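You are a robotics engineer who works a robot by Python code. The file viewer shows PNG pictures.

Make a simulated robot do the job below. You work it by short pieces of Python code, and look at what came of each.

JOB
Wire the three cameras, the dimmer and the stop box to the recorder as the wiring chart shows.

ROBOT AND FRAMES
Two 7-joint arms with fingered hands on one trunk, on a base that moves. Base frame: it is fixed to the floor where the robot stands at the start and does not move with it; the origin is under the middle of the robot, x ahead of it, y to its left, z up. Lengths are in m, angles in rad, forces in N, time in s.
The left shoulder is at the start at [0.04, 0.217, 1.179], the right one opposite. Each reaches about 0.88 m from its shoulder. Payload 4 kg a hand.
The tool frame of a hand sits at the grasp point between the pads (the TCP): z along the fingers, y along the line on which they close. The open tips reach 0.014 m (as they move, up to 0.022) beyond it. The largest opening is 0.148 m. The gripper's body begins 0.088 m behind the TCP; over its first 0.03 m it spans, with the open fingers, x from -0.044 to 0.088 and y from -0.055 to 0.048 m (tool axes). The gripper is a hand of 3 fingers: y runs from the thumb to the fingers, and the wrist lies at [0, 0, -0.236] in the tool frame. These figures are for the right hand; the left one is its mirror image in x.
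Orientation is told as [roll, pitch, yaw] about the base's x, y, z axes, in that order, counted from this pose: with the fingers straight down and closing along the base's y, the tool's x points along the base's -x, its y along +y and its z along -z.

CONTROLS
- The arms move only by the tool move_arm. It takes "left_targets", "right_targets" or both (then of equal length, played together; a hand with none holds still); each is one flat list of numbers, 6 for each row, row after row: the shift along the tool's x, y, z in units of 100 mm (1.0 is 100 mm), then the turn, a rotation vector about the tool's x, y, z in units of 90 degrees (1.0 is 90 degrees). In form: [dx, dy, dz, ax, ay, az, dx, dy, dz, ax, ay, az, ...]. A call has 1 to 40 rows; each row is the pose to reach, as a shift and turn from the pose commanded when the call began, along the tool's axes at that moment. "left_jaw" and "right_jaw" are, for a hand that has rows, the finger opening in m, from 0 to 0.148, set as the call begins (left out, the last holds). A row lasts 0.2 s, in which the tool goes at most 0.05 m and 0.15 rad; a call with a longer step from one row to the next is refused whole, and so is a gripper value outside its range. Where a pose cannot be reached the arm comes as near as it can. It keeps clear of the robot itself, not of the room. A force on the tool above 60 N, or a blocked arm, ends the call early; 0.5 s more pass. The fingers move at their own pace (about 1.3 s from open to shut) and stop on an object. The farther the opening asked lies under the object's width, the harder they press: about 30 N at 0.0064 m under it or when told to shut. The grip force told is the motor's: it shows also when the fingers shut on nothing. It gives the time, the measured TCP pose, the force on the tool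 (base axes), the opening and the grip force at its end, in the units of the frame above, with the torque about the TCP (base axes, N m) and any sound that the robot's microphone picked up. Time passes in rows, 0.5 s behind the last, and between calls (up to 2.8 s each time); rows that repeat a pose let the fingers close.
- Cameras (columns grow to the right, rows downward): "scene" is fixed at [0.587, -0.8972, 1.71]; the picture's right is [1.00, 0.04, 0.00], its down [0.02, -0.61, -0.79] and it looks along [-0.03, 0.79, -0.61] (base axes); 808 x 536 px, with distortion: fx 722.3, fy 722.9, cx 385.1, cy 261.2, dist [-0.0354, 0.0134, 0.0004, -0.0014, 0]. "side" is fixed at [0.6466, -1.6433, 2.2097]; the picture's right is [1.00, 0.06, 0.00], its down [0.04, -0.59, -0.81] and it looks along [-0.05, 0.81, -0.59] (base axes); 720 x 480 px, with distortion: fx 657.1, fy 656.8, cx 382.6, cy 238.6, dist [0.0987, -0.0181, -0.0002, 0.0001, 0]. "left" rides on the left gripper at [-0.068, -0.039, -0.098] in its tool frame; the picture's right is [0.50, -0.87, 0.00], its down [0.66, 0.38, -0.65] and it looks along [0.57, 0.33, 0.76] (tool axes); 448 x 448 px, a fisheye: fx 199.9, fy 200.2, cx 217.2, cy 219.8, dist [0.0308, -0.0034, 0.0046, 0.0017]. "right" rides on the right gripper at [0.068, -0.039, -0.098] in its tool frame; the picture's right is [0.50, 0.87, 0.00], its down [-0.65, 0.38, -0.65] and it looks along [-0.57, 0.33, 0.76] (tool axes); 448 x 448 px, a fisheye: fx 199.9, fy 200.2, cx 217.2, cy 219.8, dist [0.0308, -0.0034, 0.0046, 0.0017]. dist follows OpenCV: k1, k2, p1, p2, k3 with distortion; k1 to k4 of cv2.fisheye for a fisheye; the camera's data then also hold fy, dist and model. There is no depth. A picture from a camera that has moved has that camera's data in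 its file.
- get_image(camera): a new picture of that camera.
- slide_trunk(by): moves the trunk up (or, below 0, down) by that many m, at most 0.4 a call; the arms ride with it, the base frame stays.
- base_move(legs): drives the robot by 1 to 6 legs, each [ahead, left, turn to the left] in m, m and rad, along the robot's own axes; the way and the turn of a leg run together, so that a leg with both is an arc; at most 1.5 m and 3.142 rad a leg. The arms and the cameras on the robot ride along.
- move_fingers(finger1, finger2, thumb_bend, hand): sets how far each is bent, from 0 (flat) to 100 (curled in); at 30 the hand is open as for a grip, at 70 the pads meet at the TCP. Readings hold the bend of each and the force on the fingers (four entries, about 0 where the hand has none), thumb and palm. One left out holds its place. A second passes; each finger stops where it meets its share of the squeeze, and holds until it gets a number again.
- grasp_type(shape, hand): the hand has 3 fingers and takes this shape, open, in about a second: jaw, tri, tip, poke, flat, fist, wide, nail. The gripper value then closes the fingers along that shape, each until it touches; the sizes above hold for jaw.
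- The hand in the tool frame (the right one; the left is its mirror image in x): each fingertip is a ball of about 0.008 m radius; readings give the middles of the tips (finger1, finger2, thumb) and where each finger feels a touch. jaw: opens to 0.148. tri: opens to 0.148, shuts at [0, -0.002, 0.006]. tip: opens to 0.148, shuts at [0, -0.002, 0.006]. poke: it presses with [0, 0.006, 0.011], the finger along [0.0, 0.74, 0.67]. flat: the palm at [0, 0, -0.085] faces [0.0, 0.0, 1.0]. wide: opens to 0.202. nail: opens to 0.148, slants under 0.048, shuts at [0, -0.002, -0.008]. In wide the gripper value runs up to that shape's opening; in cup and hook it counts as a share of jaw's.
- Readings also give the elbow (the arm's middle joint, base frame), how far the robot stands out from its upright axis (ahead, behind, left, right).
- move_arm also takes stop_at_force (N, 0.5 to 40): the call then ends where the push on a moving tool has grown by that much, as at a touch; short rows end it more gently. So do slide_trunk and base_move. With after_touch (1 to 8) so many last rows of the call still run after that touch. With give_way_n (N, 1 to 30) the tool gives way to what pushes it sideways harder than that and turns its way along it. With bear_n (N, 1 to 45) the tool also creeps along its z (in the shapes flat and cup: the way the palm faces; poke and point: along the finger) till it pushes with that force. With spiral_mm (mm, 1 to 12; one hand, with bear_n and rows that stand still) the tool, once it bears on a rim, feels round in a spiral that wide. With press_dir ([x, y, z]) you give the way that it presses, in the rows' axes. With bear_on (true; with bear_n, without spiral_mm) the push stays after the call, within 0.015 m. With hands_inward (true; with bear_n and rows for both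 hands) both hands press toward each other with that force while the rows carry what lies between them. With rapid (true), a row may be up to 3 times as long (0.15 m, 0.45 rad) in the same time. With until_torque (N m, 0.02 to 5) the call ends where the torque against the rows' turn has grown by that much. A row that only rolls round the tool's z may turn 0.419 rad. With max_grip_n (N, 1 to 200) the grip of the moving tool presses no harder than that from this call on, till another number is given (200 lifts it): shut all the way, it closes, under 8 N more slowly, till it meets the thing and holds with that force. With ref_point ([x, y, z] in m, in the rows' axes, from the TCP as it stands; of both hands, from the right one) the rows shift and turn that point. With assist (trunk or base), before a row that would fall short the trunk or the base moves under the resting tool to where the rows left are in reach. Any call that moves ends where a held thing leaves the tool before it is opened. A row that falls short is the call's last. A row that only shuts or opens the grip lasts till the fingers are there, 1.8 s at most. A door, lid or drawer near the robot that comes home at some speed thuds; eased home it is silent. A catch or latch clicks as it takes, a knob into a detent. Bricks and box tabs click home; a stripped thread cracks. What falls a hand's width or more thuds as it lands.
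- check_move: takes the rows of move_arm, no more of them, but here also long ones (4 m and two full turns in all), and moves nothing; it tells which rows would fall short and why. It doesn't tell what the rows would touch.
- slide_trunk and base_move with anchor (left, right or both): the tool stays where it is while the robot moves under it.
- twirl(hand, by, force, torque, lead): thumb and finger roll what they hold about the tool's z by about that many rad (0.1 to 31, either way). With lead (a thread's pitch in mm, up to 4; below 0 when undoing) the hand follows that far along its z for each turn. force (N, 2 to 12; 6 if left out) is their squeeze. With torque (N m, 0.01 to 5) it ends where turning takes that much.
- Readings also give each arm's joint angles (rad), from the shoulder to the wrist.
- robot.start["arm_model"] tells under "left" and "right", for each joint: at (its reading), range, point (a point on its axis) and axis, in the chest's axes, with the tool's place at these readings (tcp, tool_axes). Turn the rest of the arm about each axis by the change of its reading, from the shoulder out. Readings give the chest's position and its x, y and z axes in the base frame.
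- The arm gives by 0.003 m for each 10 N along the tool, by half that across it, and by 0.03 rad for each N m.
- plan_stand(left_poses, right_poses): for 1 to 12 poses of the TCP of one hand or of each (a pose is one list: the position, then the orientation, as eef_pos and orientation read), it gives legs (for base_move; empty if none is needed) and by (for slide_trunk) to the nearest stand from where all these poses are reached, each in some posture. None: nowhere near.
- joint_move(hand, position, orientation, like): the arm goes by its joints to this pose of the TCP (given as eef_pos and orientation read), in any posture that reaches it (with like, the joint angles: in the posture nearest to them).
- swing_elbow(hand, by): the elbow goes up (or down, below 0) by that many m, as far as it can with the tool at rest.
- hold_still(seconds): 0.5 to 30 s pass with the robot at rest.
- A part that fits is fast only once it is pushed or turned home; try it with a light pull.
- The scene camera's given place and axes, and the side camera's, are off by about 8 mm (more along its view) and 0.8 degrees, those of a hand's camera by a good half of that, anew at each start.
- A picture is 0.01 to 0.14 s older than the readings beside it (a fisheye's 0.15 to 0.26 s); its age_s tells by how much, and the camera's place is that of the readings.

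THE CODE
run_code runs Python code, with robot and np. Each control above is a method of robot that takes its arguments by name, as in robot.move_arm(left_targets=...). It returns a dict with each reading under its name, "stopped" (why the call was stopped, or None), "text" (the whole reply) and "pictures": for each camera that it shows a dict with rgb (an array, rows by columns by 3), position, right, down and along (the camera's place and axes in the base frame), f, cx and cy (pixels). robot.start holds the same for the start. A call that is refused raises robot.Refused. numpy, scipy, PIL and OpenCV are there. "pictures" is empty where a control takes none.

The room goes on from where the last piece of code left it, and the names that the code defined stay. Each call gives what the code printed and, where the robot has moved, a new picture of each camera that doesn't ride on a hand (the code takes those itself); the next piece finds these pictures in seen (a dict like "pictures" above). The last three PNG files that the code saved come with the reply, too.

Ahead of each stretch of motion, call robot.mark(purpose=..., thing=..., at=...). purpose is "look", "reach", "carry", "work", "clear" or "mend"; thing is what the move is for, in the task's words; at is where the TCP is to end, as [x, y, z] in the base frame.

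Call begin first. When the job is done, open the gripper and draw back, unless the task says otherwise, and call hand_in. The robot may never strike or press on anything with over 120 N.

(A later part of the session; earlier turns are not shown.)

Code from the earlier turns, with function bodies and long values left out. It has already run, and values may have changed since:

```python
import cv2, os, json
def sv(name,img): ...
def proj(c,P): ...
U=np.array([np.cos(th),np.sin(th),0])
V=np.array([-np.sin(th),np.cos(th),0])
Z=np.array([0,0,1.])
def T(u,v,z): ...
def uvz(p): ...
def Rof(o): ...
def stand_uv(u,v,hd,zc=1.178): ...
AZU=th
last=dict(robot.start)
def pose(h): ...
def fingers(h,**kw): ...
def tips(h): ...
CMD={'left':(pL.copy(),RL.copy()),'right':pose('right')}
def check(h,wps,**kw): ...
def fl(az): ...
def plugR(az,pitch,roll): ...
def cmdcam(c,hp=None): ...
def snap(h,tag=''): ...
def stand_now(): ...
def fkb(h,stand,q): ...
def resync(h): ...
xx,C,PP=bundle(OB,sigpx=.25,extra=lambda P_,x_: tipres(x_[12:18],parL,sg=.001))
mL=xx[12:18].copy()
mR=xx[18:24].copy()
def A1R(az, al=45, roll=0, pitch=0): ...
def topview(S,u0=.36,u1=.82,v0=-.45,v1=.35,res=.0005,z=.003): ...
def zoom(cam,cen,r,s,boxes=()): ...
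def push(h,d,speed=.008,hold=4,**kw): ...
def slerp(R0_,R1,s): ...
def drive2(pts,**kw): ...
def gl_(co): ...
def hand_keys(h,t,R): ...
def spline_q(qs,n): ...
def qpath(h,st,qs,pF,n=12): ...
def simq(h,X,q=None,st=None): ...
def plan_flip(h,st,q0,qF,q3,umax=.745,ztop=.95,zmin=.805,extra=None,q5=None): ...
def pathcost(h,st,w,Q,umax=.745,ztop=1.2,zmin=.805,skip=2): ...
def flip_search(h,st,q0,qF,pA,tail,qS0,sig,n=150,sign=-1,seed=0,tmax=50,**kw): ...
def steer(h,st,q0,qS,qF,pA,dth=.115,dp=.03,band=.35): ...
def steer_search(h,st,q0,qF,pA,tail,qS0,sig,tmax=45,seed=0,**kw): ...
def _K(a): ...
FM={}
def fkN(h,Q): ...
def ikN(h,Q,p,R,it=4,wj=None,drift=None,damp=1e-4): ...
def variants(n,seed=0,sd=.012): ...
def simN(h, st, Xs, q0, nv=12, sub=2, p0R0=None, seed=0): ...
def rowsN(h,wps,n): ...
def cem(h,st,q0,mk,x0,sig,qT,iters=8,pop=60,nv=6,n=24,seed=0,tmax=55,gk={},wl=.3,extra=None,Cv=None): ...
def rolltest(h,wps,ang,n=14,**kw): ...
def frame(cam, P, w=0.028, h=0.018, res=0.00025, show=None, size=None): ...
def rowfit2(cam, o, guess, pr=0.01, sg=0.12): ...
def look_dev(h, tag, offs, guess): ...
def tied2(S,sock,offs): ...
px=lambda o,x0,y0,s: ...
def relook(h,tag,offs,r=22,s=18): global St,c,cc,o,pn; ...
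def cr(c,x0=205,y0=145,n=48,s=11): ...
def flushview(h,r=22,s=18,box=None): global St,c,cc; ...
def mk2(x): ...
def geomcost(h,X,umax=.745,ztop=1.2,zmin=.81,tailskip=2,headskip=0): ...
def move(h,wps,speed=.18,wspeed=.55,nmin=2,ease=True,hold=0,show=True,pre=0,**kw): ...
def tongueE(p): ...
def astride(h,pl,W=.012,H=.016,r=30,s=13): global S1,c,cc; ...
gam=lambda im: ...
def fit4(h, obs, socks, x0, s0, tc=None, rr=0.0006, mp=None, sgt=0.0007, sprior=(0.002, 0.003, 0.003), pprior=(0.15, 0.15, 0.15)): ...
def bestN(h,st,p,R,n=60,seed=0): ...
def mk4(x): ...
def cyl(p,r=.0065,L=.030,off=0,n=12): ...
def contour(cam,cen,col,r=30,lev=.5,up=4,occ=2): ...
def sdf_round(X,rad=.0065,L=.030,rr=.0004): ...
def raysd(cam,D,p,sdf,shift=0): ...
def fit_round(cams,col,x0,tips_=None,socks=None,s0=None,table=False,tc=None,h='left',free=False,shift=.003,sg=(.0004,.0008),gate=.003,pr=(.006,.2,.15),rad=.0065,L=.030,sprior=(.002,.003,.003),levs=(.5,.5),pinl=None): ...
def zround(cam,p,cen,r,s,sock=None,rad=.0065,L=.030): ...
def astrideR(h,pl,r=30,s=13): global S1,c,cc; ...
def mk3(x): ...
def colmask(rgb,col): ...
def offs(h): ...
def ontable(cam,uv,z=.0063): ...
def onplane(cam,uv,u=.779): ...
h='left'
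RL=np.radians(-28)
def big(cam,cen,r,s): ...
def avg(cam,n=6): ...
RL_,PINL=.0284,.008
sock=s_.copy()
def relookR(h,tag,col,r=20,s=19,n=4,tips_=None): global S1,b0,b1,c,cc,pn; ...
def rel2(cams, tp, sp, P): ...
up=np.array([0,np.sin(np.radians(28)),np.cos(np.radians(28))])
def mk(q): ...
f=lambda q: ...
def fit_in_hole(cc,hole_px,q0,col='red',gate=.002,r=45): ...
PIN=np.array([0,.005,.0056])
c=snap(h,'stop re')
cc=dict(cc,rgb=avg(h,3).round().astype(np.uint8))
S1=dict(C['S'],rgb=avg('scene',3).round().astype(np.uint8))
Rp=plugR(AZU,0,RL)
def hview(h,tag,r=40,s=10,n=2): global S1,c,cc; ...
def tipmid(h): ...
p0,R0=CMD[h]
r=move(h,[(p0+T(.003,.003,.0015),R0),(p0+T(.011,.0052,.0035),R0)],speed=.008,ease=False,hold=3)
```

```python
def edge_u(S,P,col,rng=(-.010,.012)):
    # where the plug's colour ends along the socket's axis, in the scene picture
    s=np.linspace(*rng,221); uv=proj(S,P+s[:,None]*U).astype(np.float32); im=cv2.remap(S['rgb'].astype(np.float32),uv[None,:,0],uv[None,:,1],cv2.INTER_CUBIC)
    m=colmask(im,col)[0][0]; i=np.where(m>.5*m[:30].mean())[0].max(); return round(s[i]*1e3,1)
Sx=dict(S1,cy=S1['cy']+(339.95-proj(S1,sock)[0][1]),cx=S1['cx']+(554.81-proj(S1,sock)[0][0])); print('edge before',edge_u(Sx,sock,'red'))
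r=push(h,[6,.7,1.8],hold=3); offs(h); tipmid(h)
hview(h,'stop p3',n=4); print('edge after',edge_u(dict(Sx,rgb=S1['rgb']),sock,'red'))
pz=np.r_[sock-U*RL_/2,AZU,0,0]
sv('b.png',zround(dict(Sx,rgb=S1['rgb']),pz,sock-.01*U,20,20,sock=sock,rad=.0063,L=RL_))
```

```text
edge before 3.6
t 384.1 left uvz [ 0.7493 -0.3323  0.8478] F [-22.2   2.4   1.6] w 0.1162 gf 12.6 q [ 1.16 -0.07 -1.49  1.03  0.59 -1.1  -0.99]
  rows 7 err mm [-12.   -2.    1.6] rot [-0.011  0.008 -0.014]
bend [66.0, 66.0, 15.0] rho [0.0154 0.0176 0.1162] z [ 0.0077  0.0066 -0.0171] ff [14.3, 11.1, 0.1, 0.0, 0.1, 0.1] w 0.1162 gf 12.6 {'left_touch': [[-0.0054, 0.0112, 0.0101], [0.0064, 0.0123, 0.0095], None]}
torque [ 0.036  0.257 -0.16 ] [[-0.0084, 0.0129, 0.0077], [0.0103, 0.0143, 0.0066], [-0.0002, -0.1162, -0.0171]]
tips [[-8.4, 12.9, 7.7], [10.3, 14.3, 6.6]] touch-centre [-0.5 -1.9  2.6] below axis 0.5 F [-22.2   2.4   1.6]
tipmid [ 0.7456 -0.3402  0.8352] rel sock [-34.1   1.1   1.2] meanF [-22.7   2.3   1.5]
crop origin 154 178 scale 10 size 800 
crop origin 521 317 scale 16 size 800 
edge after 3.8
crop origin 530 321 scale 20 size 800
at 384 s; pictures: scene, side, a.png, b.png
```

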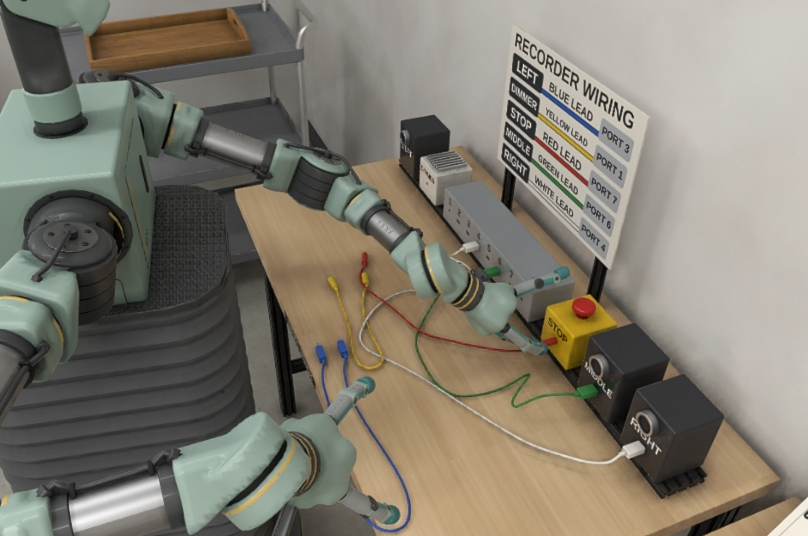

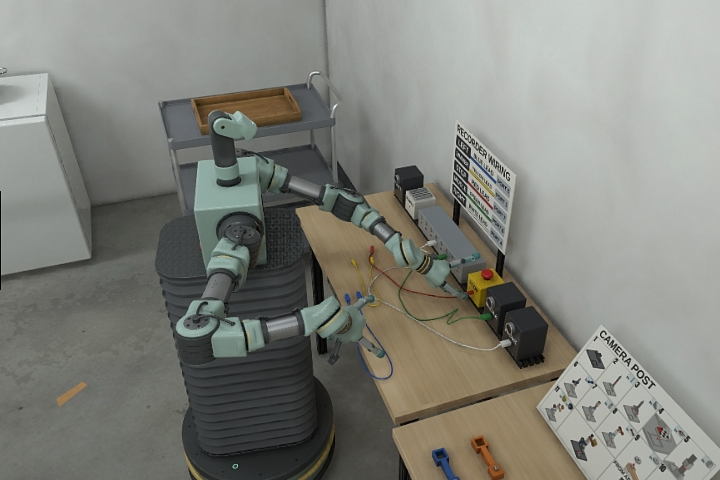

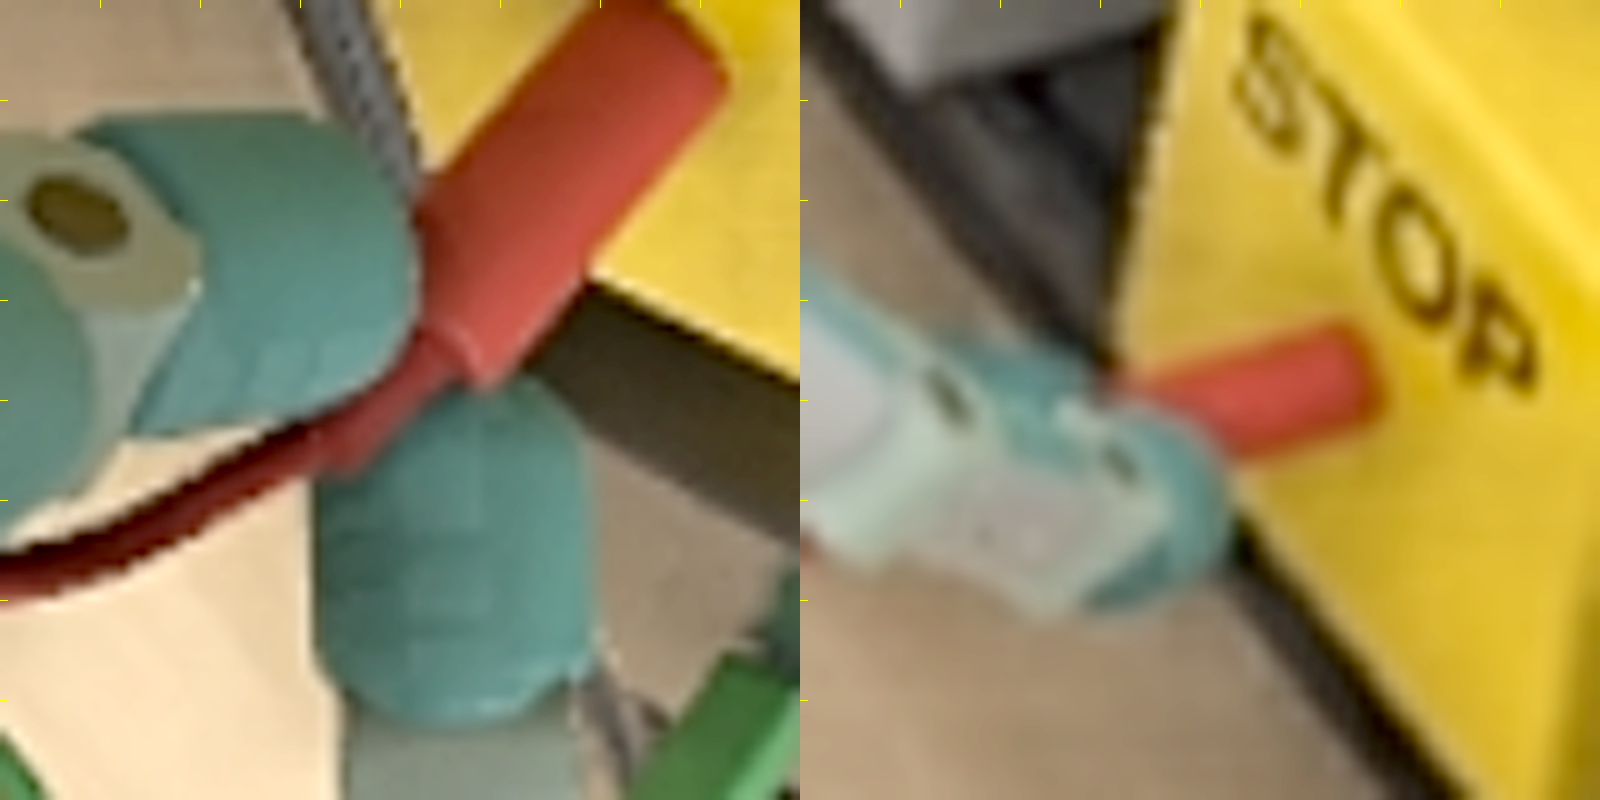

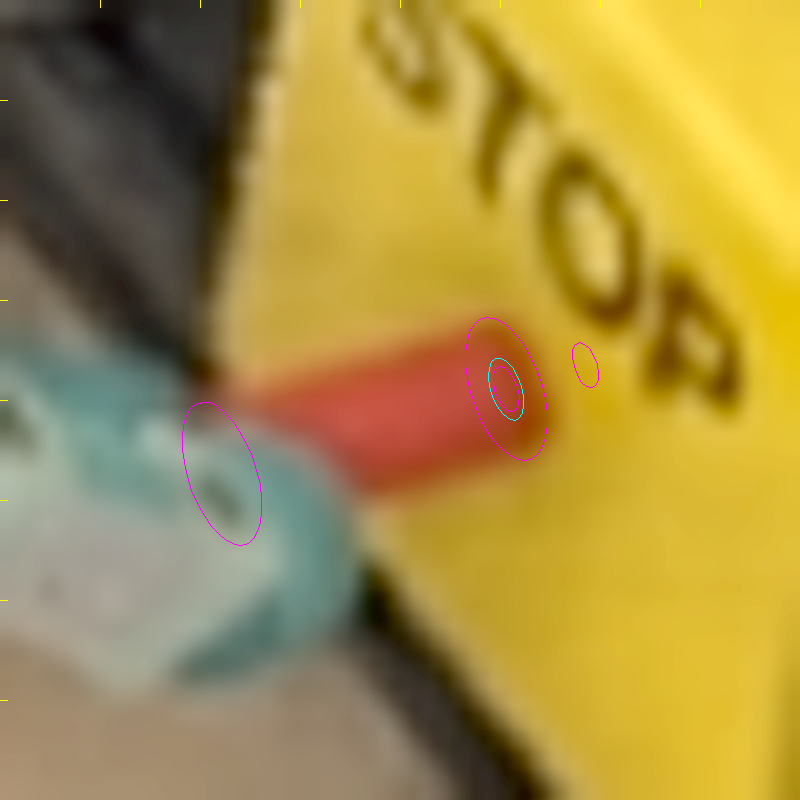

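```python
robot.mark(purpose='work',thing='red lead plug in STOP socket: light pull to check',at=[float(a) for a in CMD[h][0]+T(-.023,-.007,-.008)])
r=push(h,[-23,-7,-8.3],speed=.02,hold=3); offs(h); tipmid(h)
hview(h,'stop pull',n=4); print('edge after',edge_u(dict(Sx,rgb=S1['rgb']),sock,'red'))
```

```text
t 386.8 left uvz [ 0.7378 -0.3379  0.8395] F [ 1.4 -0.8 -1.3] w 0.107 gf 1.1 q [ 1.13 -0.07 -1.49  1.07  0.54 -1.17 -0.93]
  rows 10 err mm [-0.5 -0.6  1.6] rot [ 0.001 -0.002 -0.004]
bend [69.0, 68.0, 16.0] rho [0.0102 0.0108 0.1144] z [ 0.0072  0.0066 -0.0155] ff [1.4, 1.5, 0.1, 0.1, 0.1, 0.1] w 0.107 gf 1.1 {'left_touch': [[-0.002, 0.0011, 0.0078], [0.004, 0.0028, 0.0061], None]}
torque [-0.002  0.045  0.03 ] [[-0.0092, 0.0043, 0.0072], [0.01, 0.0042, 0.0066], [0.0, -0.1144, -0.0155]]
tips [[-9.2, 4.3, 7.2], [10.0, 4.2, 6.6]] touch-centre [ 0.6 -2.3  0. ] below axis -1.6 F [ 1.4 -0.8 -1.3]
tipmid [ 0.7403 -0.3419  0.8329] rel sock [-39.4  -0.5  -1.1] meanF [ 1.6  0.  -0.2]
crop origin 181 153 scale 10 size 800 
crop origin 521 317 scale 16 size 800 
edge after 3.6
at 387 s; pictures: scene, side, a.png
```

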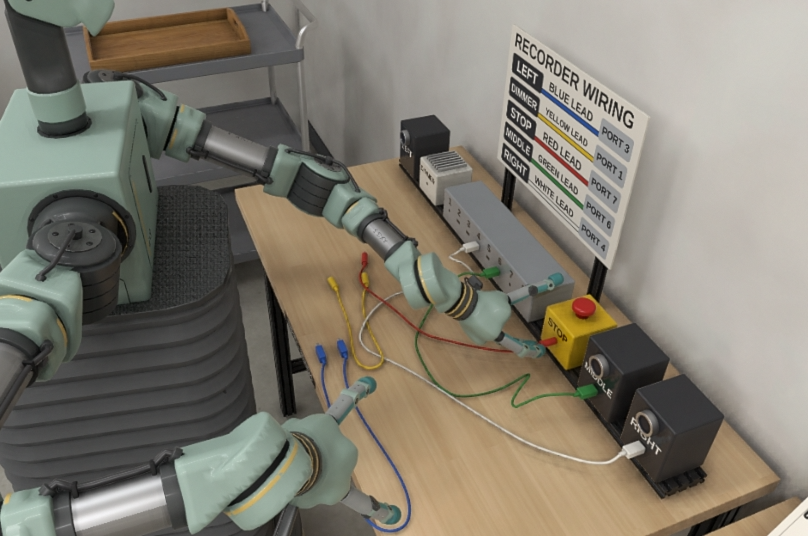

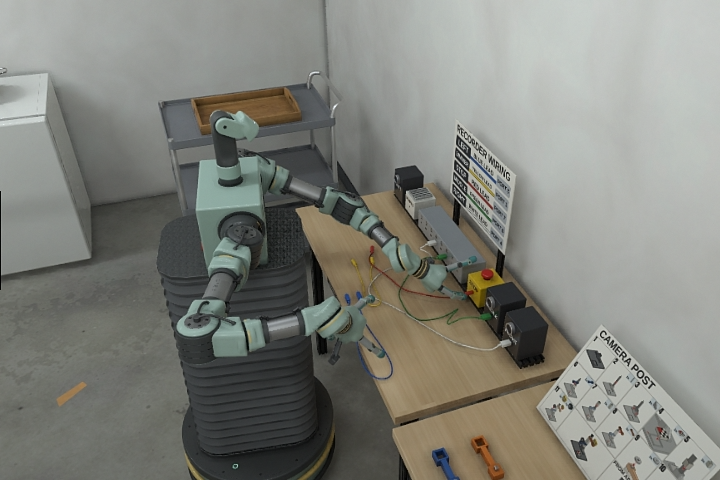

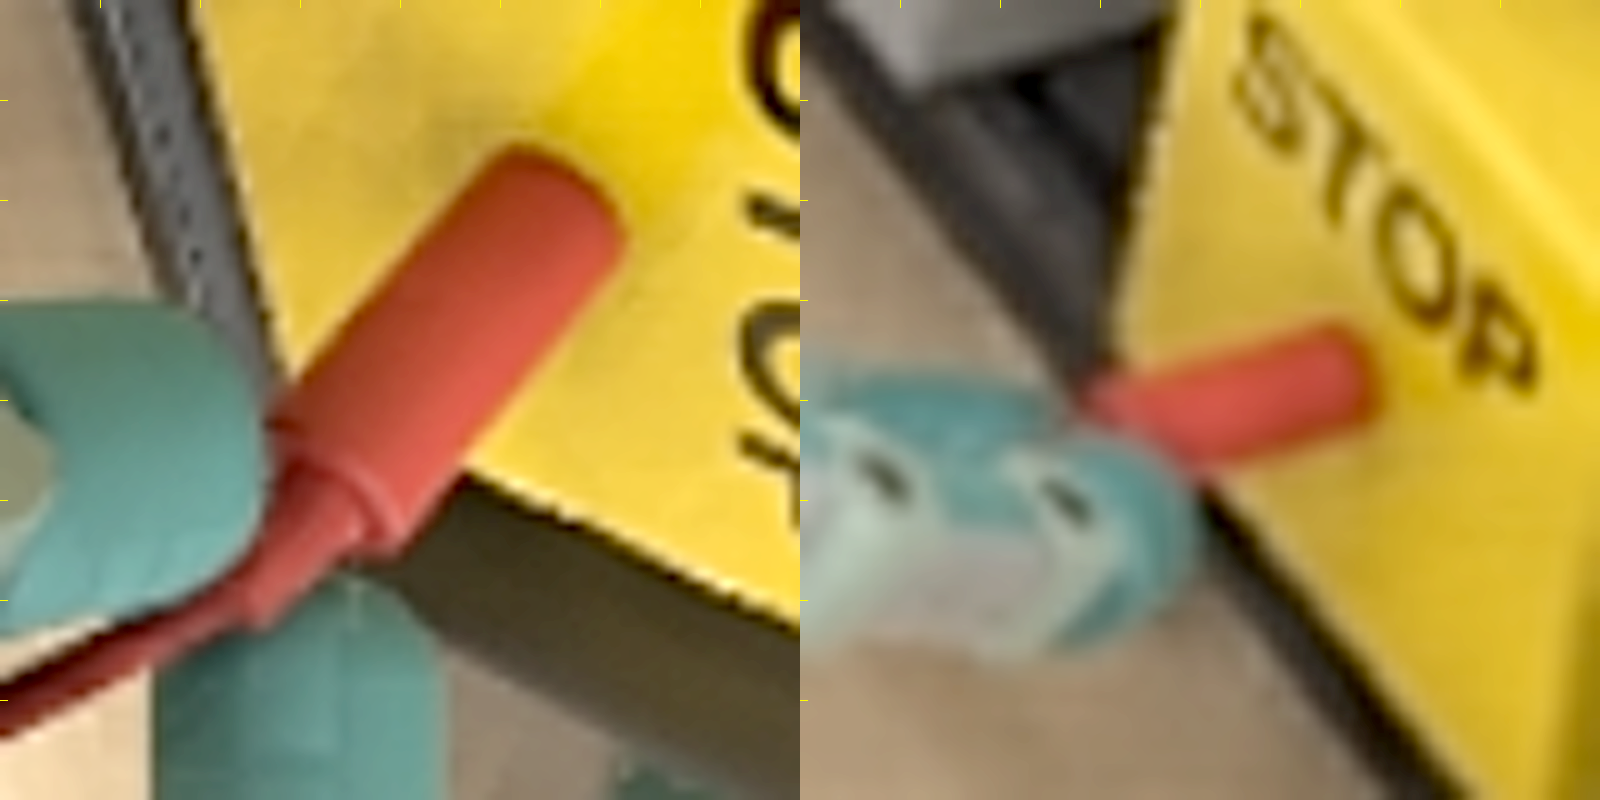

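```python
Sn=dict(C['S'],rgb=avg('scene',4).round().astype(np.uint8))
sv('a.png',gam(topview(Sn,u0=.36,u1=.80,v0=-.60,v1=.16,res=.0005,z=.005)))
print(last['right_joint angles'],last['left_joint angles']); print(FM['right']['rg'],FM['left']['rg'])
```

```text
[1.316, 1.906, -1.318, 2.086, 2.552, -1.222, -1.641] [1.126, -0.073, -1.491, 1.072, 0.538, -1.168, -0.927]
[[-1.1519  2.9671]
 [-0.4014  2.5656]
 [-2.5656  2.5656]
 [ 0.0349  2.5133]
 [-2.8623  2.8623]
 [-2.8623  2.8623]
 [-3.002   3.002 ]] [[-1.1519  2.9671]
 [-0.4014  2.5656]
 [-2.5656  2.5656]
 [ 0.0349  2.5133]
 [-2.8623  2.8623]
 [-2.8623  2.8623]
 [-3.002   3.002 ]]
at 387 s; pictures: a.png
```

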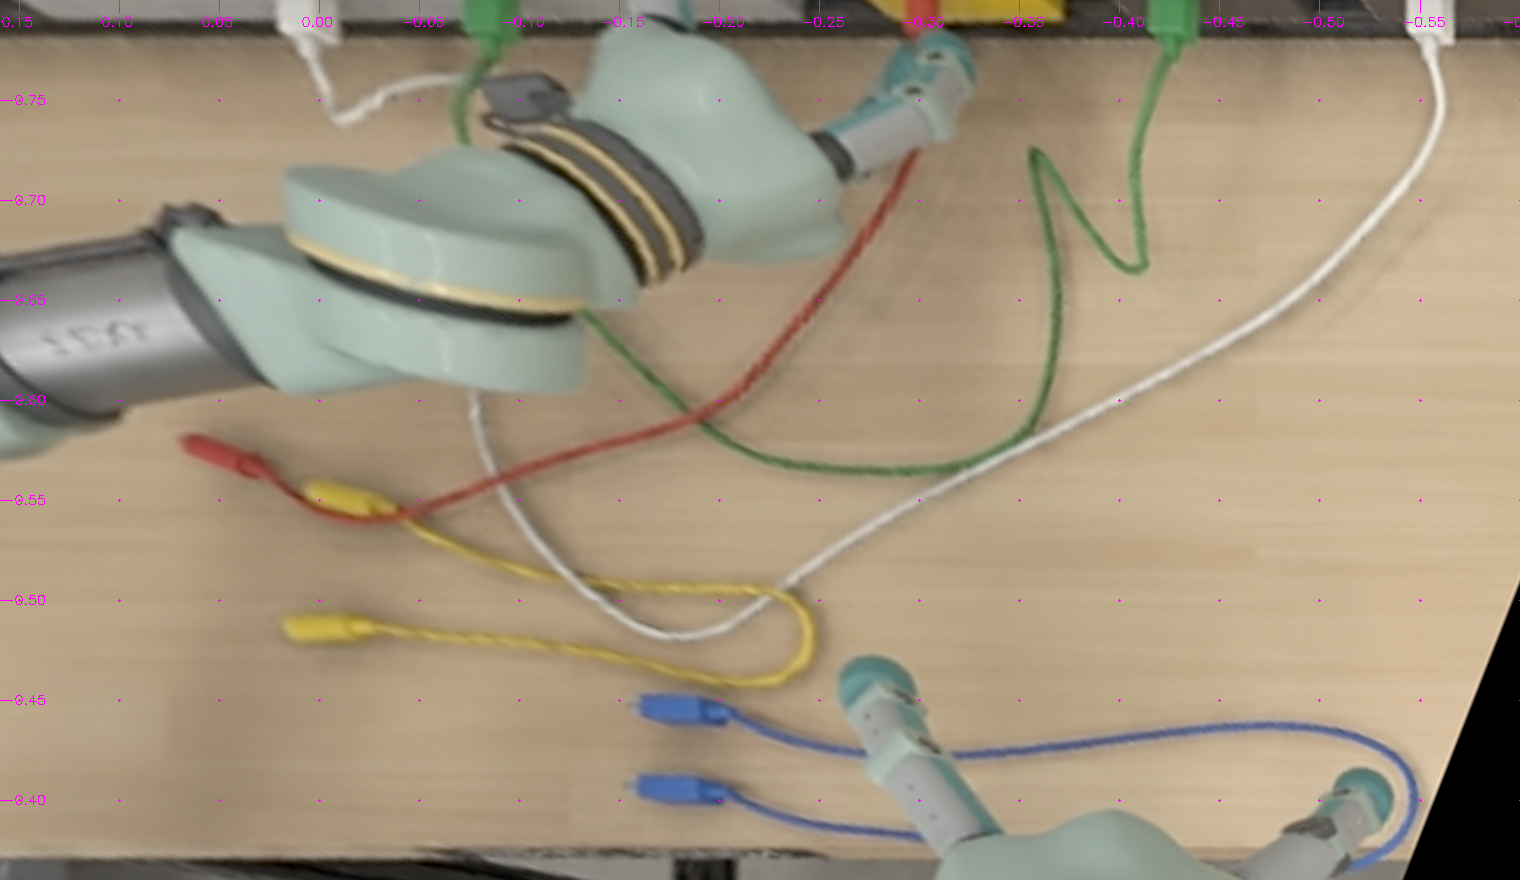

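```python
est={}
for nm,col,x in(('r2','red',(.576,.055,70)),('y2','yellow',(.551,-.010,78)),('y1','yellow',(.486,.001,90))):
    est[nm],_,_c=fit_round([Sn],col,np.r_[T(x[0],x[1],.785),AZU+np.radians(x[2]),0,0],table=True,levs=(.35,.35),rad=.0063,L=.0284,h='left')
sockv={'p7':-.181,'p3':-.0057,'p1':.083,'DIM':.200,'LEFT':.32}
def A1pose(u,v,z,az,roll,al=47): R=A1R(az,al,roll); return T(u,v,z)-R@PIN,R
tasks={'r2':A1pose(.572,.045,.789,70,0),'y2':A1pose(.549,-.02,.789,78,0),'y1':A1pose(.486,-.01,.789,90,0),'b2':A1pose(.445,-.198,.789,88,0),'b1':A1pose(.404,-.198,.789,88,0),
 'p7':A1pose(.755,-.181,.835,0,28),'p3L':A1pose(.75,-.0057,.835,0,-90),'p1':A1pose(.755,.083,.835,0,0),'p1r':A1pose(.755,.083,.835,0,-20),'DIM':A1pose(.755,.2,.835,0,15),'LEFT':A1pose(.75,.32,.835,0,90)}
def table_(h,stands,keys):
    for s in stands:
        st=stand_uv(*s); out=[]
        for k in keys:
            b=bestN(h,st,*tasks[k],n=24); out.append(k+':'+'/'.join('%.2f'%b[g][0] if g in b else '  - ' for g in(1,-1)))
        print(s,' '.join(out))
table_('right',[(.0725,-.0984,.237),(.07,0,.41),(.07,.1,.41),(.07,.2,.41),(.07,.3,.41),(.07,.4,.41),(.07,.2,.2),(.07,.3,.2)],list(tasks))
```

```text
centre [0.5708 0.0443 0.7851] az 69.4 pitch -0.3 rad 6.30 L 28.4 pts [41] rms 0.62 sd [0.2 2.3 1.1] [1.3 1.2] shift []
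centre [ 0.5498 -0.0152  0.7855] az 80.3 pitch 0.4 rad 6.30 L 28.4 pts [55] rms 0.62 sd [0.2 1.3 1. ] [1.1 1.1] shift []
centre [ 0.4854 -0.0054  0.7856] az 93.7 pitch 0.6 rad 6.30 L 28.4 pts [53] rms 0.81 sd [0.3 1.3 1. ] [1.5 1.3] shift []
(0.0725, -0.0984, 0.237) r2:0.45/0.14 y2:0.63/0.16 y1:0.65/0.26 b2:0.64/0.57 b1:0.49/0.49 p7:0.12/0.68 p3L:  - /  -  p1:  - /  -  p1r:  - /  -  DIM:  - /  -  LEFT:  - /  - 
(0.07, 0, 0.41) r2:0.63/0.27 y2:0.77/0.12 y1:0.67/0.38 b2:0.61/0.61 b1:0.49/0.49 p7:0.21/1.03 p3L:  - /  -  p1:0.22/0.31 p1r:0.06/0.09 DIM:  - /0.03 LEFT:  - /  - 
(0.07, 0.1, 0.41) r2:0.77/0.06 y2:0.79/0.70 y1:0.69/0.69 b2:0.81/0.33 b1:0.69/0.37 p7:0.62/0.84 p3L:  - /  -  p1:0.28/0.59 p1r:0.34/0.43 DIM:0.19/0.39 LEFT:0.13/0.13
(0.07, 0.2, 0.41) r2:0.82/0.53 y2:0.91/0.41 y1:0.80/0.53 b2:0.78/0.18 b1:0.78/0.10 p7:1.15/0.24 p3L:0.47/0.46 p1:0.14/0.83 p1r:0.35/0.69 DIM:0.08/0.65 LEFT:0.50/0.50
(0.07, 0.3, 0.41) r2:0.97/0.35 y2:1.14/0.26 y1:1.01/0.29 b2:0.33/0.10 b1:0.38/0.08 p7:0.74/0.14 p3L:0.71/0.70 p1:  - /0.98 p1r:0.20/0.92 DIM:  - /0.89 LEFT:0.73/0.73
(0.07, 0.4, 0.41) r2:1.23/0.52 y2:0.79/0.41 y1:0.65/0.12 b2:  - /  -  b1:  - /  -  p7:  - /  -  p3L:0.84/0.73 p1:0.10/1.01 p1r:0.07/1.01 DIM:0.07/0.99 LEFT:0.91/0.91
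(0.07, 0.2, 0.2) r2:1.01/0.55 y2:1.11/0.54 y1:0.98/0.58 b2:0.75/0.21 b1:0.80/0.24 p7:0.85/0.12 p3L:  - /  -  p1:0.19/0.54 p1r:0.25/0.40 DIM:0.22/0.37 LEFT:0.08/0.08
(0.07, 0.3, 0.2) r2:1.15/0.52 y2:1.11/0.70 y1:0.98/0.57 b2:0.21/0.38 b1:0.33/0.28 p7:  - /  -  p3L:0.39/0.38 p1:0.17/0.74 p1r:0.22/0.63 DIM:0.16/0.60 LEFT:0.41/0.40
at 387 s; pictures: none, as the robot has not moved
```

```python
for s in[(.07,.2,.41),(.07,.2,.55)]:
    st=stand_uv(*s); print(s)
    for k in tasks:
        b=bestN('right',st,*tasks[k],n=60); print('  ',k,b.get(1),b.get(-1))
print(last['stands out'],last['trunk travel left (down, up)'])
print(uvz(np.array(last['right_eef_pos'])),last['right_orientation'],uvz(np.array(last['right_elbow'])),uvz(np.array(last['left_elbow'])))
print(Rof(last['right_orientation']).T@np.c_[U,V,Z])
```

```text
(0.07, 0.2, 0.41)
   r2 (0.82, [0.57, 0.78, -0.77, 1.7, -1.99, 1.14, -1.07]) (0.61, [1.22, 0.91, -1.8, 1.7, 2.06, -0.47, 2.39])
   y2 (0.91, [1.11, 1.03, -1.64, 1.6, -1.14, 0.77, -1.52]) (0.63, [0.58, 0.91, -0.78, 1.6, 2.08, -1.23, 2.37])
   y1 (0.8, [0.41, 0.87, -0.57, 1.71, -1.88, 1.5, -1.64]) (0.69, [0.52, 0.96, -0.79, 1.71, 2.17, -1.33, 2.28])
   b2 (0.8, [0.29, 1.19, -0.55, 1.39, -1.53, 1.6, -2.21]) (0.29, [0.32, 1.2, -0.6, 1.39, 2.57, -1.57, 1.86])
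   b1 (0.8, [0.14, 1.32, -0.57, 1.53, -1.34, 1.42, -2.2]) (0.26, [0.12, 1.31, -0.53, 1.53, 2.6, -1.43, 1.76])
   p7 (1.15, [0.99, 0.92, -1.22, 1.18, -1.62, 0.51, 0.07]) (0.24, [0.77, 0.83, -0.73, 1.18, 1.59, -0.78, -2.76])
   p3L (0.47, [0.91, 0.07, -1.51, 0.85, 1.98, 1.98, -0.25]) (0.47, [0.93, 0.07, -1.56, 0.85, 0.2, -2.0, -2.06])
   p1 (0.12, [0.69, 0.15, -0.58, 1.48, 2.75, 1.54, 0.12]) (0.83, [1.2, 0.43, -1.55, 1.48, 0.81, -1.3, -1.44])
   p1r (0.44, [0.71, 0.04, -0.64, 1.39, 2.4, 1.68, -0.07]) (0.69, [1.21, 0.29, -1.6, 1.39, 0.85, -1.61, -1.49])
   DIM (0.09, [0.67, -0.07, -0.51, 1.37, 2.77, 1.39, 0.28]) (0.65, [1.2, 0.25, -1.56, 1.37, 0.75, -1.14, -1.27])
   LEFT (0.5, [0.95, 0.1, -1.6, 0.88, 1.32, 0.54, -2.01]) (0.5, [0.92, 0.1, -1.53, 0.88, -1.64, -0.5, 1.41])
(0.07, 0.2, 0.55)
   r2 (0.71, [0.47, 0.99, -0.79, 1.8, -1.87, 0.92, -0.94]) (0.57, [1.18, 1.1, -1.8, 1.8, 1.97, -0.38, 2.43])
   y2 (0.81, [0.96, 1.22, -1.51, 1.7, -1.13, 0.71, -1.5]) (0.69, [0.39, 1.1, -0.69, 1.7, 2.11, -1.06, 2.31])
   y1 (0.7, [0.28, 1.13, -0.63, 1.81, -1.6, 1.17, -1.57]) (0.68, [0.3, 1.14, -0.65, 1.81, 2.19, -1.16, 2.2])
   b2 (0.69, [-0.02, 1.44, -0.58, 1.47, -1.05, 1.28, -2.32]) (0.04, [0.06, 1.46, -0.68, 1.47, 2.82, -1.26, 1.52])
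   b1 (0.56, [1.06, 1.58, -1.87, 1.58, -0.79, 1.11, -2.45]) None
   p7 (1.2, [0.87, 1.14, -1.18, 1.32, -1.61, 0.41, 0.19]) (0.31, [0.61, 1.05, -0.7, 1.32, 1.61, -0.64, -2.7])
   p3L (0.67, [0.89, 0.27, -1.49, 1.06, 1.91, 2.19, -0.37]) (0.67, [0.87, 0.26, -1.45, 1.06, 0.25, -2.17, -2.01])
   p1 (0.11, [0.63, 0.33, -0.56, 1.63, 2.76, 1.62, 0.2]) (0.89, [0.87, 0.55, -1.04, 1.63, 0.73, -1.52, -1.62])
   p1r (0.44, [0.68, 0.24, -0.67, 1.54, 2.42, 1.81, -0.01]) (0.88, [1.18, 0.48, -1.57, 1.54, 0.87, -1.72, -1.39])
   DIM (0.09, [0.64, 0.12, -0.52, 1.52, 2.78, 1.48, 0.37]) (0.84, [1.18, 0.44, -1.54, 1.52, 0.74, -1.24, -1.15])
   LEFT (0.7, [0.92, 0.29, -1.56, 1.09, 1.54, 0.59, -2.28]) (0.7, [0.93, 0.29, -1.59, 1.09, -1.27, -0.61, 1.17])
[0.761, 0.276, 0.276, 0.643] [-0.348, 0.158]
[ 0.3212 -0.569   1.0226] [0.427, -0.617, 0.529] [-0.0719 -0.6512  1.2091] [ 0.4658 -0.0004  1.0229]
[[-0.81   -0.0959 -0.5786]
 [-0.3449  0.8757  0.3378]
 [ 0.4743  0.4732 -0.7424]]
at 387 s; pictures: none, as the robot has not moved
```

```python
h='left'; p0,R0=CMD[h]; upv=T(*up)
wpL=[(p0+.026*upv-.010*U,R0),(T(.66,-.26,.935),R0),(T(.53,0.0,1.0),A1R(0,42,-18)),(T(.42,.27,1.0),A1R(0,38,-8))]
print(check(h,wpL,speed=.22)[:300])
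X,L_=rowsN(h,wpL,24); H,E=simN(h,stand_now(),X[None],np.array(last['left_joint angles']),nv=4); print(H[0,:,-1].round(2),np.abs(np.diff(H,axis=2)).max(),np.abs(H[...,5]).min())
o=fkb(h,stand_now(),H[0,0,-1]); print([uvz(x) for x in o[2]] if len(o)>2 else len(o))
```

```text
left hand would fall short: row 11, 12, 13, 14, 15, 16, 17, 18, 19, 20, 21 (row 11: joint 4 at its end (1 is at the shoulder); short by 0.017 m and 0.017 rad; the last pose is in reach with the trunk moved by -0.15 m; with assist the robot looks for a place from which the rows are in reach)
left fin
[[ 1.14  2.2  -1.31  2.49  1.37 -0.85 -1.95]
 [ 1.34  2.17 -1.4   2.49  1.49 -1.01 -1.98]
 [ 1.34  2.17 -1.4   2.49  1.48 -1.01 -1.98]
 [-0.57  0.9   1.21  2.49  2.11 -2.09 -1.75]] 0.31874591235485855 0.8540885065665402
[array([0.1322, 0.0388, 1.1761]), array([0.1443, 0.1079, 1.1761]), array([0.102 , 0.2054, 1.2029]), array([0.0303, 0.4453, 1.2625]), array([0.1208, 0.4309, 1.2425]), array([0.282 , 0.3447, 1.195 ]), array([0.3181, 0.3456, 1.1536])]
at 387 s; pictures: scene, side
```

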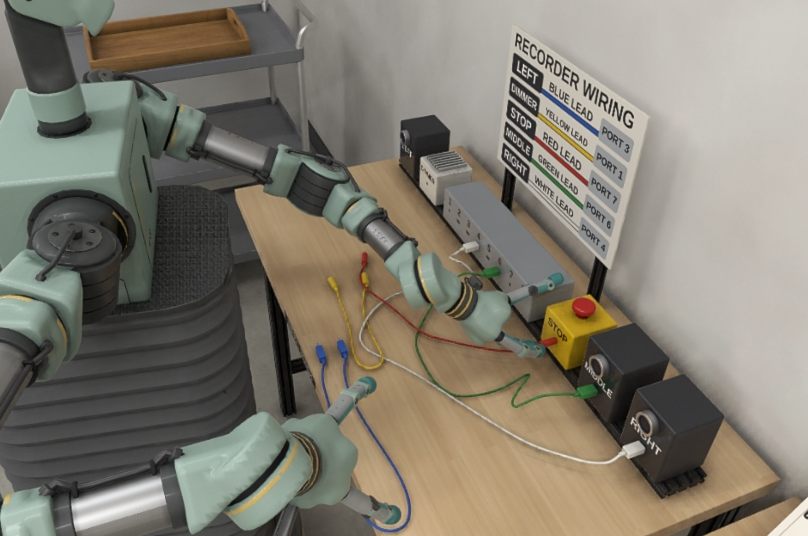

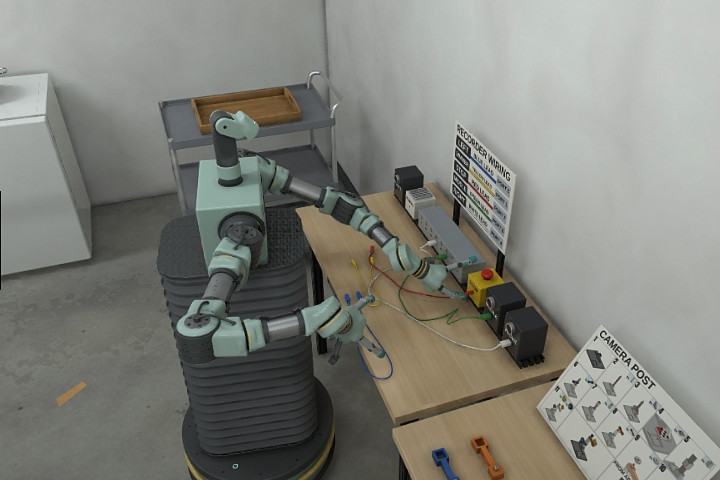

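```python
wpL=[(p0+.026*upv-.010*U,R0),(T(.68,-.27,.915),R0),(T(.63,0.0,.94),A1R(0,38,-18)),(T(.56,.27,.94),A1R(5,30,-8))]
X,L_=rowsN(h,wpL,24); H,E=simN(h,stand_now(),X[None],np.array(last['left_joint angles']),nv=4); print(H[0,:,-1].round(2),np.abs(np.diff(H,axis=2)).max(),np.abs(H[...,5]).min())
o=fkb(h,stand_now(),H[0,0,-1]); print([uvz(x) for x in o[2]])
print(check(h,wpL,speed=.22)[:300])
```

```text
[[ 1.09  1.64 -1.23  2.25  1.47 -1.2  -1.77]
 [ 0.85  1.64 -1.    2.25  1.46 -1.17 -1.76]
 [ 1.4   1.63 -1.52  2.25  1.48 -1.23 -1.77]
 [ 0.32  1.7  -0.54  2.25  1.42 -1.07 -1.75]] 0.06813062444625717 1.0693122799332349
[array([0.1322, 0.0388, 1.1761]), array([0.1443, 0.1079, 1.1761]), array([0.1571, 0.2167, 1.1795]), array([0.2165, 0.4671, 1.1833]), array([0.2993, 0.425 , 1.1708]), array([0.43  , 0.2905, 1.1478]), array([0.4584, 0.2859, 1.101 ])]
every row is in reach
left fingertips at the last pose, as now bent (base frame): [[0.4, 0.479, 0.93], [0.409, 0.462, 0.933], [0.479, 0.525, 1.01]]
at 387 s; pictures: scene, side
```

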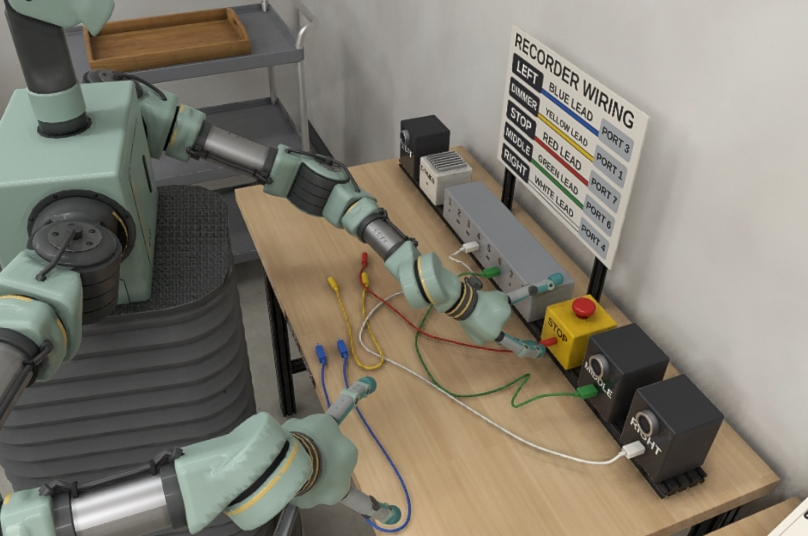

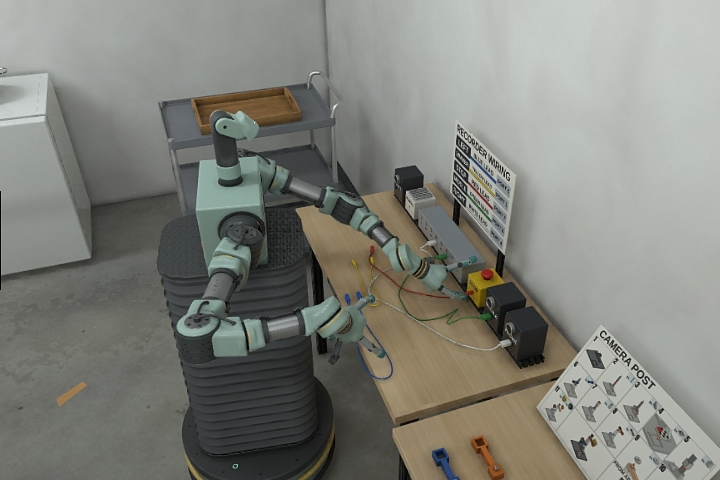

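```python
robot.mark(purpose='clear',thing='red lead plug in STOP socket',at=[float(a) for a in wpL[-1][0]])
r=fingers(h,finger1=62,finger2=62)
r=move(h,wpL,speed=.2)
Sn=dict(C['S'],rgb=avg('scene',4).round().astype(np.uint8)); print('edge',edge_u(dict(Sx,rgb=Sn['rgb']),sock,'red'))
sv('a.png',gam(topview(Sn,u0=.36,u1=.86,v0=-.60,v1=.16,res=.0005,z=.005)))
```

```text
bend [62.0, 62.0, 16.0] rho [0.0219 0.0231 0.1144] z [ 0.0056  0.0055 -0.0155] ff [0.0, 0.0, 0.1, 0.0, 0.0, 0.0] w 0.1153 gf 0.0 {'left_touch': [[-0.002, 0.0011, 0.0078], [0.004, 0.0028, 0.0061], None]}
t 393.6 left uvz [0.557  0.2705 0.939 ] F [1.  0.5 0.5] w 0.1152 gf 0.1 q [ 1.09  1.63 -1.25  2.26  1.44 -1.2  -1.74]
  rows 20 err mm [-3.   0.5 -1. ] rot [ 0.001 -0.005  0.003]
edge 3.5
at 394 s; pictures: scene, side, a.png
```

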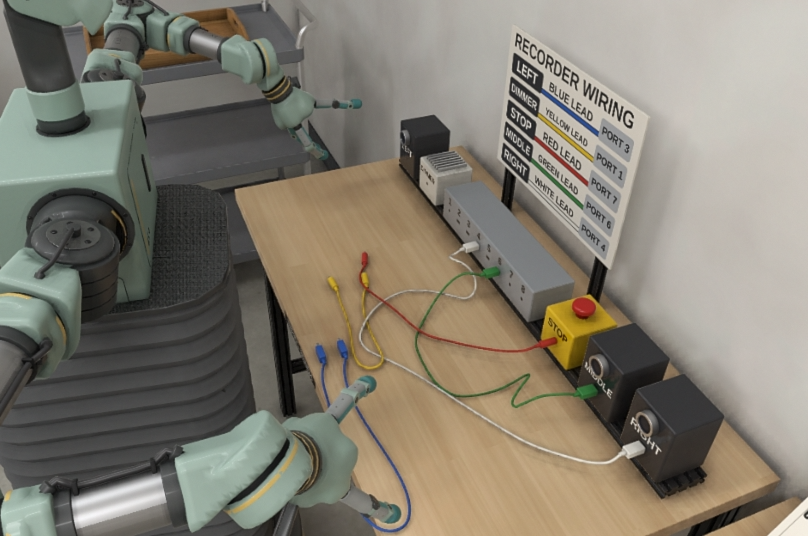

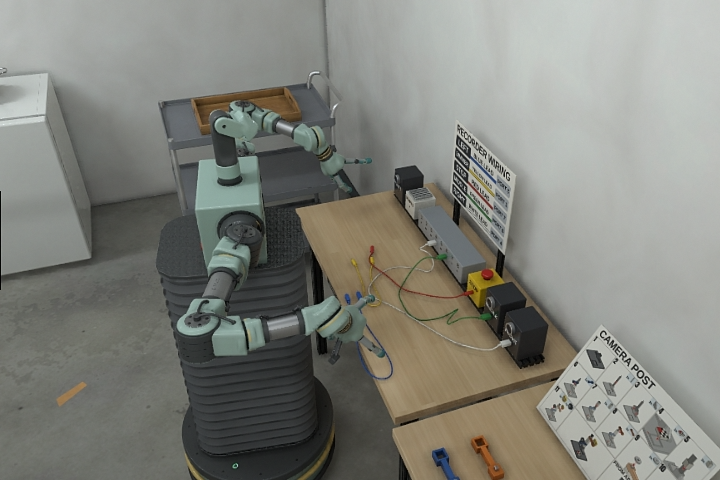

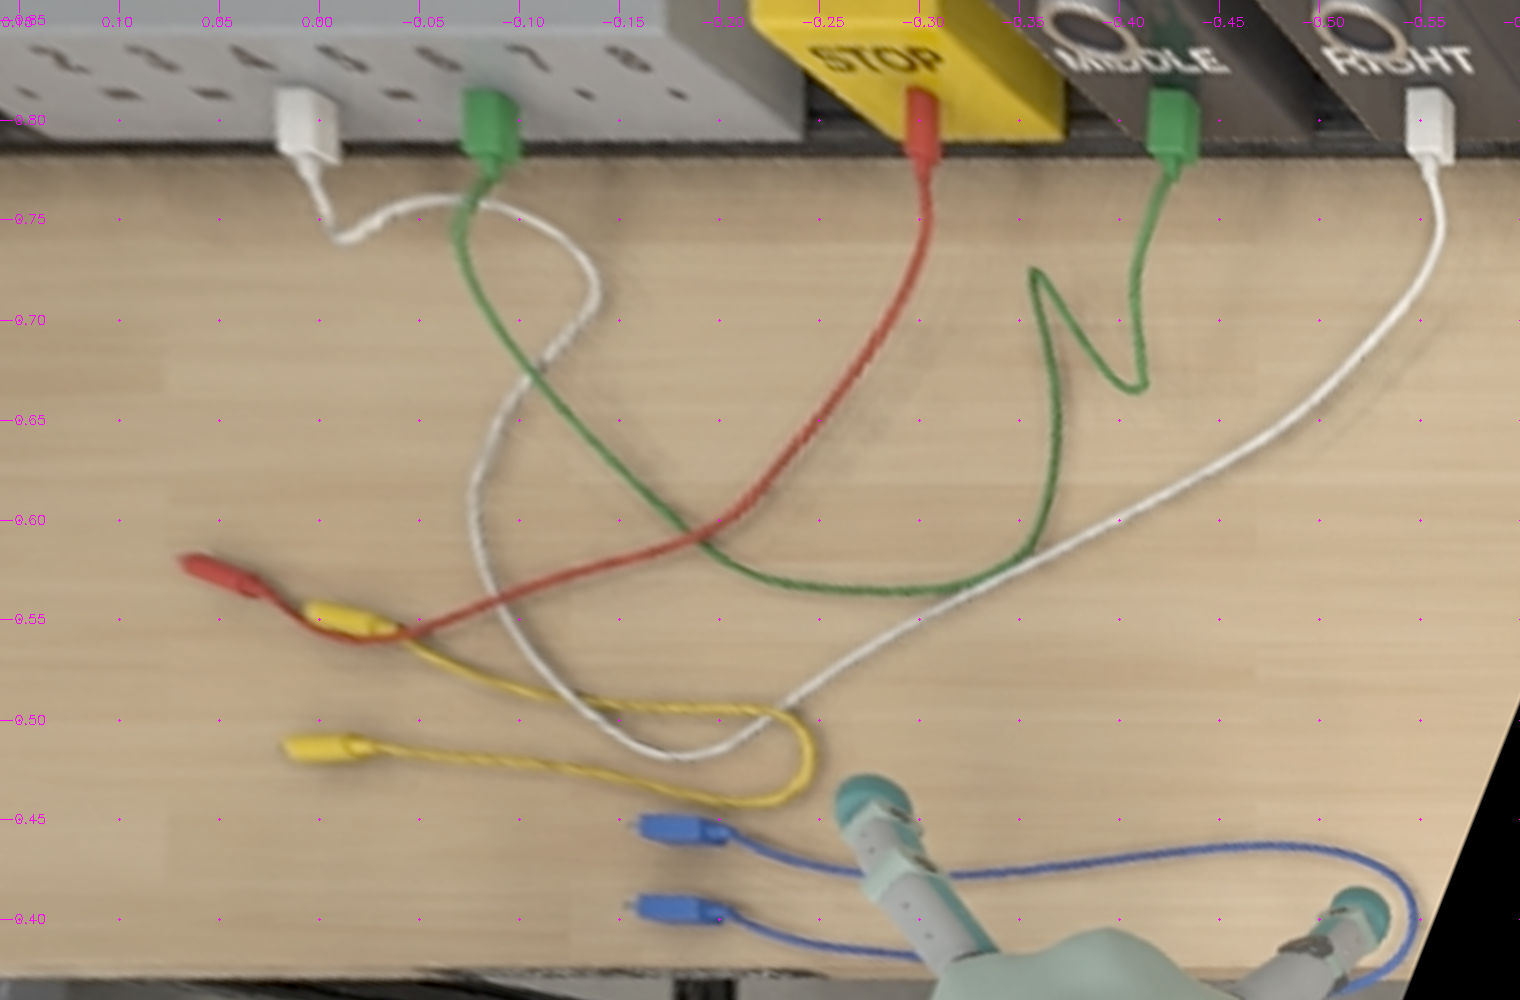

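```python
resync('right'); h='right'; qR=np.array(last['right_joint angles'])
r2f,_,_c=fit_round([Sn],'red',est['r2'],table=True,levs=(.35,.35),rad=.0063,L=.0284,h='left')
st=stand_now()
for k in('r2','p7','b2','y2'): print(k,bestN(h,st,*tasks[k],n=80))
def simpath(h,st,q0,wps,p0R0,n=30,nv=6):
    old=CMD[h]; CMD[h]=p0R0
    try:
        X,L_=rowsN(h,wps,n); H,E=simN(h,st,X[None],np.array(q0),nv=nv)
    finally: CMD[h]=old
    rg=FM[h]['rg']; mg=np.minimum(H-rg[:,0],rg[:,1]-H).min((2,3))[0]
    print('  end',H[0,0,-1].round(2),'sign',np.sign(H[0,:,-1,5]).astype(int),'step %.2f'%np.abs(np.diff(H,axis=2)).max(),'min|q6|',np.abs(H[0,...,5]).min(1).round(2),'margin',mg.round(2),'err %.4f'%E.max(),'T %.1f'%L_)
    return H[0,0,-1]
pk=tasks['r2']; hv=(pk[0]+.03*Z,pk[1]); p7=A1pose(.735,-.181,.835,0,20)
q1=simpath(h,st,qR,[hv,pk],CMD[h]); q2=simpath(h,st,q1,[(pk[0]+.07*Z,pk[1]),p7],pk)
print(mR,mL)
```

```text
centre [0.5712 0.0451 0.7854] az 69.6 pitch -0.3 rad 6.30 L 28.4 pts [60] rms 0.42 sd [0.2 1.3 1. ] [0.9 1. ] shift []
r2 {1: (0.45, [1.13, 0.05, -1.67, 1.4, -2.17, 0.66, -0.15]), -1: (0.15, [1.27, 0.02, -1.88, 1.4, 1.3, -0.47, -2.85])}
p7 {1: (0.13, [1.21, 0.28, -1.6, 1.3, -2.74, 0.7, 1.34]), -1: (0.69, [1.21, 0.28, -1.59, 1.3, 0.77, -0.7, -1.45])}
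b2 {1: (0.63, [0.53, 0.59, -0.81, 1.88, -2.16, 1.48, -1.3]), -1: (0.63, [1.27, 0.72, -1.9, 1.88, 2.0, -0.56, 2.35])}
y2 {1: (0.63, [1.12, 0.23, -1.63, 1.52, -1.93, 0.7, -0.52]), -1: (0.17, [1.44, 0.12, -2.15, 1.52, 1.82, -0.19, 2.83])}
  end [ 1.31  0.03 -1.94  1.44  1.24 -0.42 -2.76] sign [-1 -1 -1 -1 -1 -1] step 0.07 min|q6| [0.42 0.83 0.25 0.49 0.81 0.36] margin [0.02 0.02 0.02 0.02 0.02 0.02] err 0.0432 T 4.8
  end [ 1.09  0.3  -1.41  1.46  0.75 -1.02 -1.51] sign [-1 -1 -1 -1 -1 -1] step 0.04 min|q6| [0.43 0.43 0.43 0.43 0.43 0.41] margin [0.25 0.25 0.25 0.25 0.25 0.26] err 0.0000 T 2.8
[ 0.002   0.0013 -0.0044  0.0039  0.007  -0.0028] [ 0.0036 -0.005   0.0003  0.0062  0.0032  0.0044]
at 394 s; pictures: none, as the robot has not moved
```

```python
p0,R0=CMD[h]
pk=A1pose(*uvz(r2f[:3]-fl(r2f[3])[0]*.0105)[:2],.789,np.degrees(r2f[3]-AZU),0,48); hv=(pk[0]+.035*Z-.01*fl(r2f[3])[0],pk[1])
for mid in[(T(.50,-.42,1.0),slerp(R0,pk[1],.25)),(T(.55,-.35,.97),slerp(R0,pk[1],.3)),(T(.52,-.30,.95),slerp(R0,pk[1],.45))]:
    q1=simpath(h,st,qR,[mid,hv,pk],CMD[h])
wpR=[(T(.52,-.33,.96),slerp(R0,pk[1],.35)),hv]
print(check(h,wpR+[pk],speed=.22)[:400])
print(rolltest(h,wpR+[pk],-.6,n=6,speed=.22)); print(rolltest(h,wpR+[pk],.6,n=6,speed=.22))
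```

```text
end [ 1.25  0.08 -1.86  1.48  1.19 -0.48 -2.77] sign [-1 -1 -1 -1 -1 -1] step 0.06 min|q6| [0.48 0.85 0.31 0.59 0.83 0.42] margin [0.23 0.02 0.32 0.15 0.02 0.3 ] err 0.0042 T 5.1
  end [ 1.24  0.08 -1.85  1.48  1.2  -0.49 -2.77] sign [-1 -1 -1 -1 -1 -1] step 0.07 min|q6| [0.49 0.85 0.31 0.6  0.83 0.42] margin [0.23 0.02 0.33 0.15 0.02 0.3 ] err 0.0043 T 5.4
  end [ 1.28  0.07 -1.91  1.48  1.17 -0.44 -2.72] sign [-1 -1 -1 -1 -1 -1] step 0.06 min|q6| [0.44 0.85 0.29 0.52 0.8  0.37] margin [0.28 0.02 0.32 0.2  0.04 0.32] err 0.0032 T 4.9
every row is in reach
right fingertips at the last pose, as now bent (base frame): [[0.579, 0.238, 0.762], [0.437, 0.231, 0.762], [0.503, 0.317, 0.854]]
30 rows + 6 x -0.10
every row is in reach
30 rows + 6 x 0.10
every row is in reach
at 394 s; pictures: scene, side
```

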